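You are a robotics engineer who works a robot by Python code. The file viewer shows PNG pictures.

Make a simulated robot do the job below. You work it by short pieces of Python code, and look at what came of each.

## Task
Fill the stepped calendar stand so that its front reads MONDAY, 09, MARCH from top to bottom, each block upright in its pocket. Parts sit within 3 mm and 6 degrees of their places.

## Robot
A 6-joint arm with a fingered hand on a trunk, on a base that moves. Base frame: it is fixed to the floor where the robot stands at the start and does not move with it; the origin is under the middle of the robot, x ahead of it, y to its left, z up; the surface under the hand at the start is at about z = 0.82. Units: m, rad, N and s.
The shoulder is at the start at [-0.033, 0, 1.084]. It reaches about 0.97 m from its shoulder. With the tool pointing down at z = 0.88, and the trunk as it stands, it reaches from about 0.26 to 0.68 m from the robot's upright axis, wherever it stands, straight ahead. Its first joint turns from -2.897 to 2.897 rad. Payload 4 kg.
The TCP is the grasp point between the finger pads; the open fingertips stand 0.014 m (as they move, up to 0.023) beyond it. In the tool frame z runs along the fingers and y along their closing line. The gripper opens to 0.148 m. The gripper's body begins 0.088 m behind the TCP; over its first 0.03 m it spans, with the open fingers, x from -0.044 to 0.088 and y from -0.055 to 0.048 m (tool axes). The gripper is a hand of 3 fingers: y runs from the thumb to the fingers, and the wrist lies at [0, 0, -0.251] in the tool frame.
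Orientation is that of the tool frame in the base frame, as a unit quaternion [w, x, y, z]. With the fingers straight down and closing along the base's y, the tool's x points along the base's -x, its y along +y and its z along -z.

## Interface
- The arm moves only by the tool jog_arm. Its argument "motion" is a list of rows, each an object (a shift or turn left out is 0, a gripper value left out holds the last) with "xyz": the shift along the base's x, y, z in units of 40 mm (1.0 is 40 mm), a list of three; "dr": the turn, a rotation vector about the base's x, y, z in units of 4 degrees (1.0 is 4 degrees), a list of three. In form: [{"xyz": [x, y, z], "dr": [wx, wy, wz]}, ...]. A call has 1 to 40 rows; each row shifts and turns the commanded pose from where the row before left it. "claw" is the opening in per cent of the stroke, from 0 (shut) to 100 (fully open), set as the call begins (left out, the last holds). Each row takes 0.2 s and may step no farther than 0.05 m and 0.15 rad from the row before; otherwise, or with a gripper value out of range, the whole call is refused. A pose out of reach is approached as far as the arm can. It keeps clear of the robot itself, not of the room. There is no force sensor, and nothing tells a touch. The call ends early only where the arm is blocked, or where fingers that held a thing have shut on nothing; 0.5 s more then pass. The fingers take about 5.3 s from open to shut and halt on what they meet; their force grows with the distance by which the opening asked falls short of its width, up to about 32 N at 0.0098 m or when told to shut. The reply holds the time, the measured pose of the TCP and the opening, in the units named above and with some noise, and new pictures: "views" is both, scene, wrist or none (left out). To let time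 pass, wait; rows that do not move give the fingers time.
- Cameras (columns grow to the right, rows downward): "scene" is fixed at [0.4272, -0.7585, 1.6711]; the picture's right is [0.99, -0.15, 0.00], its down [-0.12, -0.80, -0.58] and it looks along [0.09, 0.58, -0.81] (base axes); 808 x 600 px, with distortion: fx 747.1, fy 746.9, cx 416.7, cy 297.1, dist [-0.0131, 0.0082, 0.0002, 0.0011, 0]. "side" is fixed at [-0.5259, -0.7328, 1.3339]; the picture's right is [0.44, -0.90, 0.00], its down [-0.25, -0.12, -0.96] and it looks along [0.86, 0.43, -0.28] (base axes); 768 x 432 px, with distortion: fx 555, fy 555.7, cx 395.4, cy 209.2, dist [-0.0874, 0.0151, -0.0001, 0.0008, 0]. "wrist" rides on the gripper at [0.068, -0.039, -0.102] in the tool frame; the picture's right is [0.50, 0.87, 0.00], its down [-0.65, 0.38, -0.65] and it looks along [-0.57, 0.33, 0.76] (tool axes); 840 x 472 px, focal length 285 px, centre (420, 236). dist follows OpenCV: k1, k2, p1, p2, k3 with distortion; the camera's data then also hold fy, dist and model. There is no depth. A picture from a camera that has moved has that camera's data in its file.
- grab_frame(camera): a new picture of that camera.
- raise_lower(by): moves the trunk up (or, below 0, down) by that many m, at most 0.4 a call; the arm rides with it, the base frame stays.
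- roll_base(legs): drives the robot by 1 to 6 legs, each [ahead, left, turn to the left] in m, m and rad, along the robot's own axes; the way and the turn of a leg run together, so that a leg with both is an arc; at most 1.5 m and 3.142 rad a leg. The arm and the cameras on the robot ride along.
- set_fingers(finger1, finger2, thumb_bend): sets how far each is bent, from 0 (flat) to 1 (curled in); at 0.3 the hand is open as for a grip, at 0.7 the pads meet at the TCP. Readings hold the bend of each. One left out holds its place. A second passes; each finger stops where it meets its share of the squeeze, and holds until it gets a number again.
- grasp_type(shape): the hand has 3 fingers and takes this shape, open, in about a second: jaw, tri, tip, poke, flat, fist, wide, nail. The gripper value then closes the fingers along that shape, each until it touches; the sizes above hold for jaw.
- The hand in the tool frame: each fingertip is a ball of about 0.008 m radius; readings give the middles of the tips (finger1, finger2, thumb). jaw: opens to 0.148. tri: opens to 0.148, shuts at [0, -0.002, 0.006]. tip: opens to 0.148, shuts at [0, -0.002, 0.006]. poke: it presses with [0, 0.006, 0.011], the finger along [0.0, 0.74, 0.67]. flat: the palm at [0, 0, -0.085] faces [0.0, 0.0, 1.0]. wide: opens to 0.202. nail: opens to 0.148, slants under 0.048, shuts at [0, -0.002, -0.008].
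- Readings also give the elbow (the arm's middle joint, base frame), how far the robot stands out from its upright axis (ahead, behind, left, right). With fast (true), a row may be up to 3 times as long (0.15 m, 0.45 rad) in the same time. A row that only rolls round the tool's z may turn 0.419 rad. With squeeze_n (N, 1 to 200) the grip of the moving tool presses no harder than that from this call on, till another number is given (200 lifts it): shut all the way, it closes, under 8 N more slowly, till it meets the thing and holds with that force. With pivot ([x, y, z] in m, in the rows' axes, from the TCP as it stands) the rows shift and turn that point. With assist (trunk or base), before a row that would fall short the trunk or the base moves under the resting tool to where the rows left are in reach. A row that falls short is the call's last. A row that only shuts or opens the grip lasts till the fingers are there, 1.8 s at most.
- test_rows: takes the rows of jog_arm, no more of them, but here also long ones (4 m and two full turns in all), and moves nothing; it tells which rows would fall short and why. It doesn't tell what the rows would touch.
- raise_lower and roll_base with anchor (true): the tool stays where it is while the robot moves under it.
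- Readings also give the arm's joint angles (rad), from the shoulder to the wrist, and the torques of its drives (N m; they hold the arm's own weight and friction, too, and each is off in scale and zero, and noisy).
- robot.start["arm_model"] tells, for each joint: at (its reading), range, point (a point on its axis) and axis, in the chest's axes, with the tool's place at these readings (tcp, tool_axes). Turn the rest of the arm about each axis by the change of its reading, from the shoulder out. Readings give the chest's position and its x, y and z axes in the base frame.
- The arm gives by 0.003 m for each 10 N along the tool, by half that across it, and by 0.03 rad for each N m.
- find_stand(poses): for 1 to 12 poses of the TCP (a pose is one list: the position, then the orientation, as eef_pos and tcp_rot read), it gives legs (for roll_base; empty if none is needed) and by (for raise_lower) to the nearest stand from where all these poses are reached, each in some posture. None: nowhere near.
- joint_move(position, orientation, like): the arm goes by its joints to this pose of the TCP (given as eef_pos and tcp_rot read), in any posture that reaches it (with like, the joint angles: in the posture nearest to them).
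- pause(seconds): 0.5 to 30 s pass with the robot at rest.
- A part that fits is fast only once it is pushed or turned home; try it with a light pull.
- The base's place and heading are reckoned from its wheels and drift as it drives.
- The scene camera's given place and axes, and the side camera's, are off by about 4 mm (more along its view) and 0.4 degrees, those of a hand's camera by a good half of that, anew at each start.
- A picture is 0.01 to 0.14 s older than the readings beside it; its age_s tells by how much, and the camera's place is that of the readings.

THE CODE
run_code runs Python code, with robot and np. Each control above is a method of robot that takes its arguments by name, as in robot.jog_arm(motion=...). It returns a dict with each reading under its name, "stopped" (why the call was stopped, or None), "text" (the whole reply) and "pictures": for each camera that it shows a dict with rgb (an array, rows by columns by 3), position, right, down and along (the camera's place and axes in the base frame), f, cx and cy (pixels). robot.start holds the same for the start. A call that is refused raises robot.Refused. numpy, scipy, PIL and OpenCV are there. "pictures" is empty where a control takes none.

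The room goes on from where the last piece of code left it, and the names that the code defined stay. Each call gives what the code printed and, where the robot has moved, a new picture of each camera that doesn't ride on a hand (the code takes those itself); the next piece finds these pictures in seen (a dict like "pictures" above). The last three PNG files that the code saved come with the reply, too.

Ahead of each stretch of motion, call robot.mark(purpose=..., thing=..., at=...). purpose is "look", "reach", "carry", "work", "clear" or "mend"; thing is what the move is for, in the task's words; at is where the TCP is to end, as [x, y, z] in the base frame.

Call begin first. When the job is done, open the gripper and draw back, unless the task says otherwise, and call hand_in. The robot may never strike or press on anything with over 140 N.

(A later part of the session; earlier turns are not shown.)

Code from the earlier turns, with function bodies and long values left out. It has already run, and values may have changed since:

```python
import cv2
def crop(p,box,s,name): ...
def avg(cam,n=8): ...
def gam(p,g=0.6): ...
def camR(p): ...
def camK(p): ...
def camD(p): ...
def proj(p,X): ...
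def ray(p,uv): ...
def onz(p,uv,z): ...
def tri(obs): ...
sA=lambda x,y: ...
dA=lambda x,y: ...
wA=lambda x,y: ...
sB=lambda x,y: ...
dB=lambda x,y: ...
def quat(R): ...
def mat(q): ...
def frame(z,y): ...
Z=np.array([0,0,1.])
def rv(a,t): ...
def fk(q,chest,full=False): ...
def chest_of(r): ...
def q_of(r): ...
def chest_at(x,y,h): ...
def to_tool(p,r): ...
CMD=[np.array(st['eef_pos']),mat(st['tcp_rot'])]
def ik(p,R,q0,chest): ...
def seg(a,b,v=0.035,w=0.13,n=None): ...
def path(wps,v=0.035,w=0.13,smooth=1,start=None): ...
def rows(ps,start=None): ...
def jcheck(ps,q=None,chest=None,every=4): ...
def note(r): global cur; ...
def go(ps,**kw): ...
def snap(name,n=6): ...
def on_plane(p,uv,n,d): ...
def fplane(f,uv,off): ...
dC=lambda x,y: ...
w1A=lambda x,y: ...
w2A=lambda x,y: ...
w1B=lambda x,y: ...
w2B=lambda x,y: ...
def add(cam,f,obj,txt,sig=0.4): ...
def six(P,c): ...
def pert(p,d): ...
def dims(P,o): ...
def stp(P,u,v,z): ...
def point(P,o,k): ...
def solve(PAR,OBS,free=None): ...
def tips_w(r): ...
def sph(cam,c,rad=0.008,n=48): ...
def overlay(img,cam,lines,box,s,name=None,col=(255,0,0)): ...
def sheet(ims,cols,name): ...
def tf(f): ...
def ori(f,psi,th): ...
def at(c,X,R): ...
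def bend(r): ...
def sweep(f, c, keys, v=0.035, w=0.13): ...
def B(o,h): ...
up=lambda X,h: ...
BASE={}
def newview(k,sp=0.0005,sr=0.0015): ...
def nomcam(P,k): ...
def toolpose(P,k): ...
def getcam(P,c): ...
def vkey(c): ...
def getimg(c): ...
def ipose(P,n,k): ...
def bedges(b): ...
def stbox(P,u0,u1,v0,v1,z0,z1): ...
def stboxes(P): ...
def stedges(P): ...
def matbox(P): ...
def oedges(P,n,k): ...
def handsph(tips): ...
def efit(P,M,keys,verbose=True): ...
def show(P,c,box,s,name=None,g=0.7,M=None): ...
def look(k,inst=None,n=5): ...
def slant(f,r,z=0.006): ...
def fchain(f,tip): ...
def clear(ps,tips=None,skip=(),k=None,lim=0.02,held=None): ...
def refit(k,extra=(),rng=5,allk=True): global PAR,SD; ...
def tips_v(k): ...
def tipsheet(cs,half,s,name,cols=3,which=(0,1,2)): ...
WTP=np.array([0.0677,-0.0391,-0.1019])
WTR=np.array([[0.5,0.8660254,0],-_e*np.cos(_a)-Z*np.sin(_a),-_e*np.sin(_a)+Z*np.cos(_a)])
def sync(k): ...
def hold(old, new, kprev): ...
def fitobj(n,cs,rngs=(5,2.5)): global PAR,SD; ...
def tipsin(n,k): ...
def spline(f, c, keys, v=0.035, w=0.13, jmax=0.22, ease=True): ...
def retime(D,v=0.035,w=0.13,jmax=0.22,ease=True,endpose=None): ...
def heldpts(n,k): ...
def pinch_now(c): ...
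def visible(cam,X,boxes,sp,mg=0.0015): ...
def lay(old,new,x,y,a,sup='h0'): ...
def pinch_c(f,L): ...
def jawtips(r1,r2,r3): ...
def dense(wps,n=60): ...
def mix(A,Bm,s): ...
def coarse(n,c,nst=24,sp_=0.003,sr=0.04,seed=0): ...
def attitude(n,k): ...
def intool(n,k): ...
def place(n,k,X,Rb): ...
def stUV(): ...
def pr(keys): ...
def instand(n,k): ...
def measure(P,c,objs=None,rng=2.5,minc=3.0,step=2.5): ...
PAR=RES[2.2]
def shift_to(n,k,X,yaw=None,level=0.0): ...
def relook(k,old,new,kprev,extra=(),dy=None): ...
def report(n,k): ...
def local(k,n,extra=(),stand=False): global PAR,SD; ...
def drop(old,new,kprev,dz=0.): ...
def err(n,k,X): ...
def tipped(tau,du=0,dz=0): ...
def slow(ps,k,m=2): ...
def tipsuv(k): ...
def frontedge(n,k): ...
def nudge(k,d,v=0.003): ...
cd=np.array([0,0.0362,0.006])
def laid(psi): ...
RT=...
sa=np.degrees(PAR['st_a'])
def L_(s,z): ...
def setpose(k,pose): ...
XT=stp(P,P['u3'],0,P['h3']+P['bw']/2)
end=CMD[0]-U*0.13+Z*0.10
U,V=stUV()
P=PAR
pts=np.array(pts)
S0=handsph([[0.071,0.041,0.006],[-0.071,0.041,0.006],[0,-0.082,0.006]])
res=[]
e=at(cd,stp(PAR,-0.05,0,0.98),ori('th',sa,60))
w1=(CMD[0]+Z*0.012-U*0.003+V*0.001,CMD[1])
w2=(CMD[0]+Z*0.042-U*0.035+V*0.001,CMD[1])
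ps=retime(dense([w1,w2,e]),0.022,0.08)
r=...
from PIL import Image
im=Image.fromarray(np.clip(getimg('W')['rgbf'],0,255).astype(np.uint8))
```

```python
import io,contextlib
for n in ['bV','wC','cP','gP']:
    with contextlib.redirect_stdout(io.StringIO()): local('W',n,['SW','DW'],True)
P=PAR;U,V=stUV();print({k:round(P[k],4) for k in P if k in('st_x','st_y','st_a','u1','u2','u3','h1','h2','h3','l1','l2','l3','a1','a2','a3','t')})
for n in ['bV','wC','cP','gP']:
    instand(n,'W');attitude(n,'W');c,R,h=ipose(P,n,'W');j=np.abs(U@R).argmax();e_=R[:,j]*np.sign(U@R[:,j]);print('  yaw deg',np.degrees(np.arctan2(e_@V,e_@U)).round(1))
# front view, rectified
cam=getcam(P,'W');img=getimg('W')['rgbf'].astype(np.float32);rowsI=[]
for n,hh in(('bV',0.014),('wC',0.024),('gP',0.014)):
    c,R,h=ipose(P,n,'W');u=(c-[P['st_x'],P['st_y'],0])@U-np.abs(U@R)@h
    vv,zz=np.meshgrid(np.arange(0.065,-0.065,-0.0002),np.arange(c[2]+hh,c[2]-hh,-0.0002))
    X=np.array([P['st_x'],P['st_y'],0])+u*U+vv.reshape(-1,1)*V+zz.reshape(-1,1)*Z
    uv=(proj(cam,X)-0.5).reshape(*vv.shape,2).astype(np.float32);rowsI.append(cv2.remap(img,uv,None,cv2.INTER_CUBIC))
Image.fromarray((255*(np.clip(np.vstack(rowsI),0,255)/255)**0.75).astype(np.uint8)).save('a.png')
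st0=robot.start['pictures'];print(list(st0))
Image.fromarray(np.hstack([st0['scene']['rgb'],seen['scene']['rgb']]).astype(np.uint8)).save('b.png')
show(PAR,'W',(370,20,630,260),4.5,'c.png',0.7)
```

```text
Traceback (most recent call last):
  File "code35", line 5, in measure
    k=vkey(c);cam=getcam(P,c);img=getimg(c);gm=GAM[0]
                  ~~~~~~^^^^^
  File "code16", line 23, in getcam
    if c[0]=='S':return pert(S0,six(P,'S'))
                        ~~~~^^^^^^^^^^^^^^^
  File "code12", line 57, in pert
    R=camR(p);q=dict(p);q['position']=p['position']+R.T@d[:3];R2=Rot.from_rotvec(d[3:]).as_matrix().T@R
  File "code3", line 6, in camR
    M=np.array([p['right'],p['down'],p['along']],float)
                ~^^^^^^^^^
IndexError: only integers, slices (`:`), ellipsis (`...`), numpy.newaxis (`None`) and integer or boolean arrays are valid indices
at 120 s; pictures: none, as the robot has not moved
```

```python
S0=seen['scene']
for n in ['bV','wC','cP','gP']:
    with contextlib.redirect_stdout(io.StringIO()): local('W',n,['SW'],True)
P=PAR;U,V=stUV();print({k:round(float(P[k]),4) for k in P if k in('st_x','st_y','st_a','u1','u2','u3','h1','h2','h3','l1','l2','l3','a1','a2','a3','t')})
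for n in ['bV','wC','cP','gP']:
    instand(n,'W');attitude(n,'W');c,R,h=ipose(P,n,'W');j=np.abs(U@R).argmax();e_=R[:,j]*np.sign(U@R[:,j]);print('  yaw deg',np.degrees(np.arctan2(e_@V,e_@U)).round(1))
cam=getcam(P,'W');img=getimg('W')['rgbf'].astype(np.float32);rowsI=[]
for n,hh in(('bV',0.014),('wC',0.024),('gP',0.014)):
    c,R,h=ipose(P,n,'W');u=(c-[P['st_x'],P['st_y'],0])@U-np.abs(U@R)@h
    vv,zz=np.meshgrid(np.arange(0.065,-0.065,-0.0002),np.arange(c[2]+hh,c[2]-hh,-0.0002))
    X=np.array([P['st_x'],P['st_y'],0])+u*U+vv.reshape(-1,1)*V+zz.reshape(-1,1)*Z
    uv=(proj(cam,X)-0.5).reshape(*vv.shape,2).astype(np.float32);rowsI.append(cv2.remap(img,uv,None,cv2.INTER_CUBIC))
Image.fromarray((255*(np.clip(np.vstack(rowsI),0,255)/255)**0.75).astype(np.uint8)).save('a.png')
st0=robot.start['pictures'];print(list(st0))
Image.fromarray(np.hstack([st0['scene']['rgb'],seen['scene']['rgb']]).astype(np.uint8)).save('b.png')
show(PAR,'W',(370,20,630,260),4.5,'c.png',0.7)
```

```text
{'st_x': 0.7039, 'st_y': -0.2798, 'st_a': -0.6695, 'h1': 0.8333, 'h2': 0.8575, 'h3': 0.9016, 't': 0.0025, 'u1': 0.0143, 'a1': 0.0286, 'l1': 0.0943, 'u2': 0.0679, 'a2': 0.0486, 'l2': 0.0947, 'u3': 0.1215, 'a3': 0.0286, 'l3': 0.1162}
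bV centre uvz [0.1221 0.0007 0.9116] bottom corners [[0.1113, 0.0552, 0.9005], [0.1122, -0.054, 0.9008], [0.1326, 0.0554, 0.9011], [0.1335, -0.0538, 0.9014]]
bV centre [ 0.8001 -0.355   0.9116] up axis 0 lean deg [-1.1  1.1] lowest 0.9005
  yaw deg 0.5
wC centre uvz [0.0674 0.023  0.8784] bottom corners [[0.0881, 0.0024, 0.8577], [0.088, 0.0437, 0.8577], [0.0468, 0.0023, 0.8578], [0.0466, 0.0436, 0.8578]]
wC centre [ 0.771  -0.3036  0.8784] up axis 2 lean deg [ 0.1 -0.1] lowest 0.8577
  yaw deg 0.2
cP centre uvz [ 0.068  -0.0228  0.8789] bottom corners [[0.0887, -0.0433, 0.8581], [0.0885, -0.0019, 0.8582], [0.0474, -0.0435, 0.8583], [0.0472, -0.0021, 0.8584]]
cP centre [ 0.7432 -0.3398  0.8789] up axis 1 lean deg [ 0.1 -0.3] lowest 0.8581
  yaw deg 0.3
gP centre uvz [0.014  0.0004 0.8445] bottom corners [[0.0248, 0.0439, 0.8335], [0.0035, 0.0441, 0.8339], [0.0241, -0.0433, 0.8339], [0.0029, -0.0431, 0.8342]]
gP centre [ 0.7152 -0.2881  0.8445] up axis 2 lean deg [ 0.8 -0.4] lowest 0.8335
  yaw deg -0.4
['scene', 'wrist', 'side']
at 120 s; pictures: a.png, b.png, c.png
```

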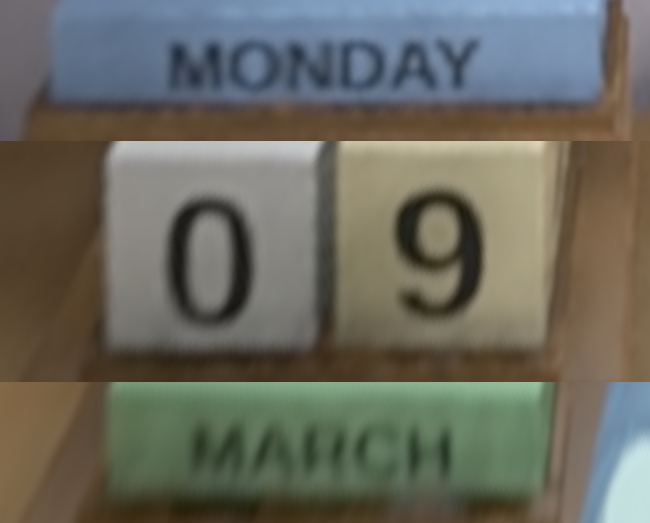

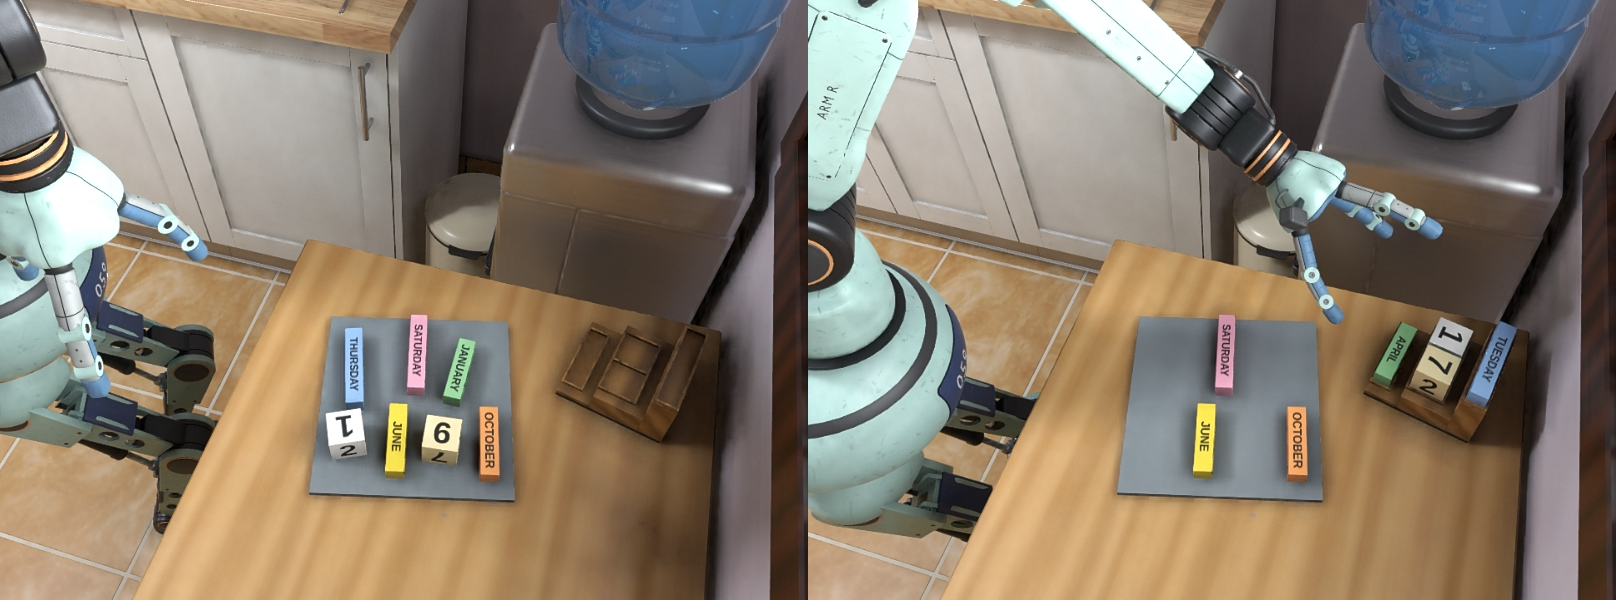

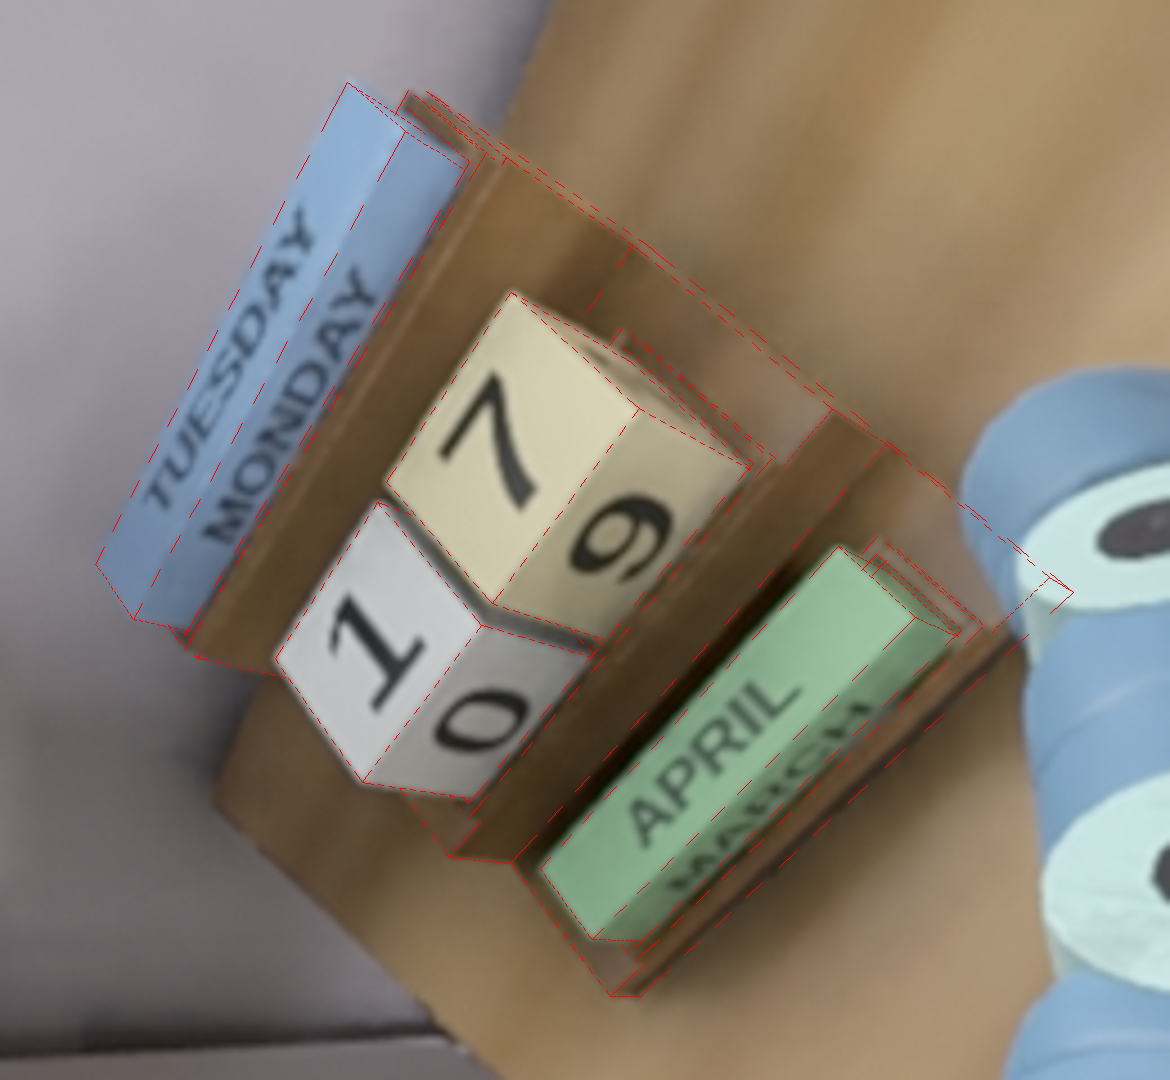

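Request:
hand_in()

```text
Handed in.
```

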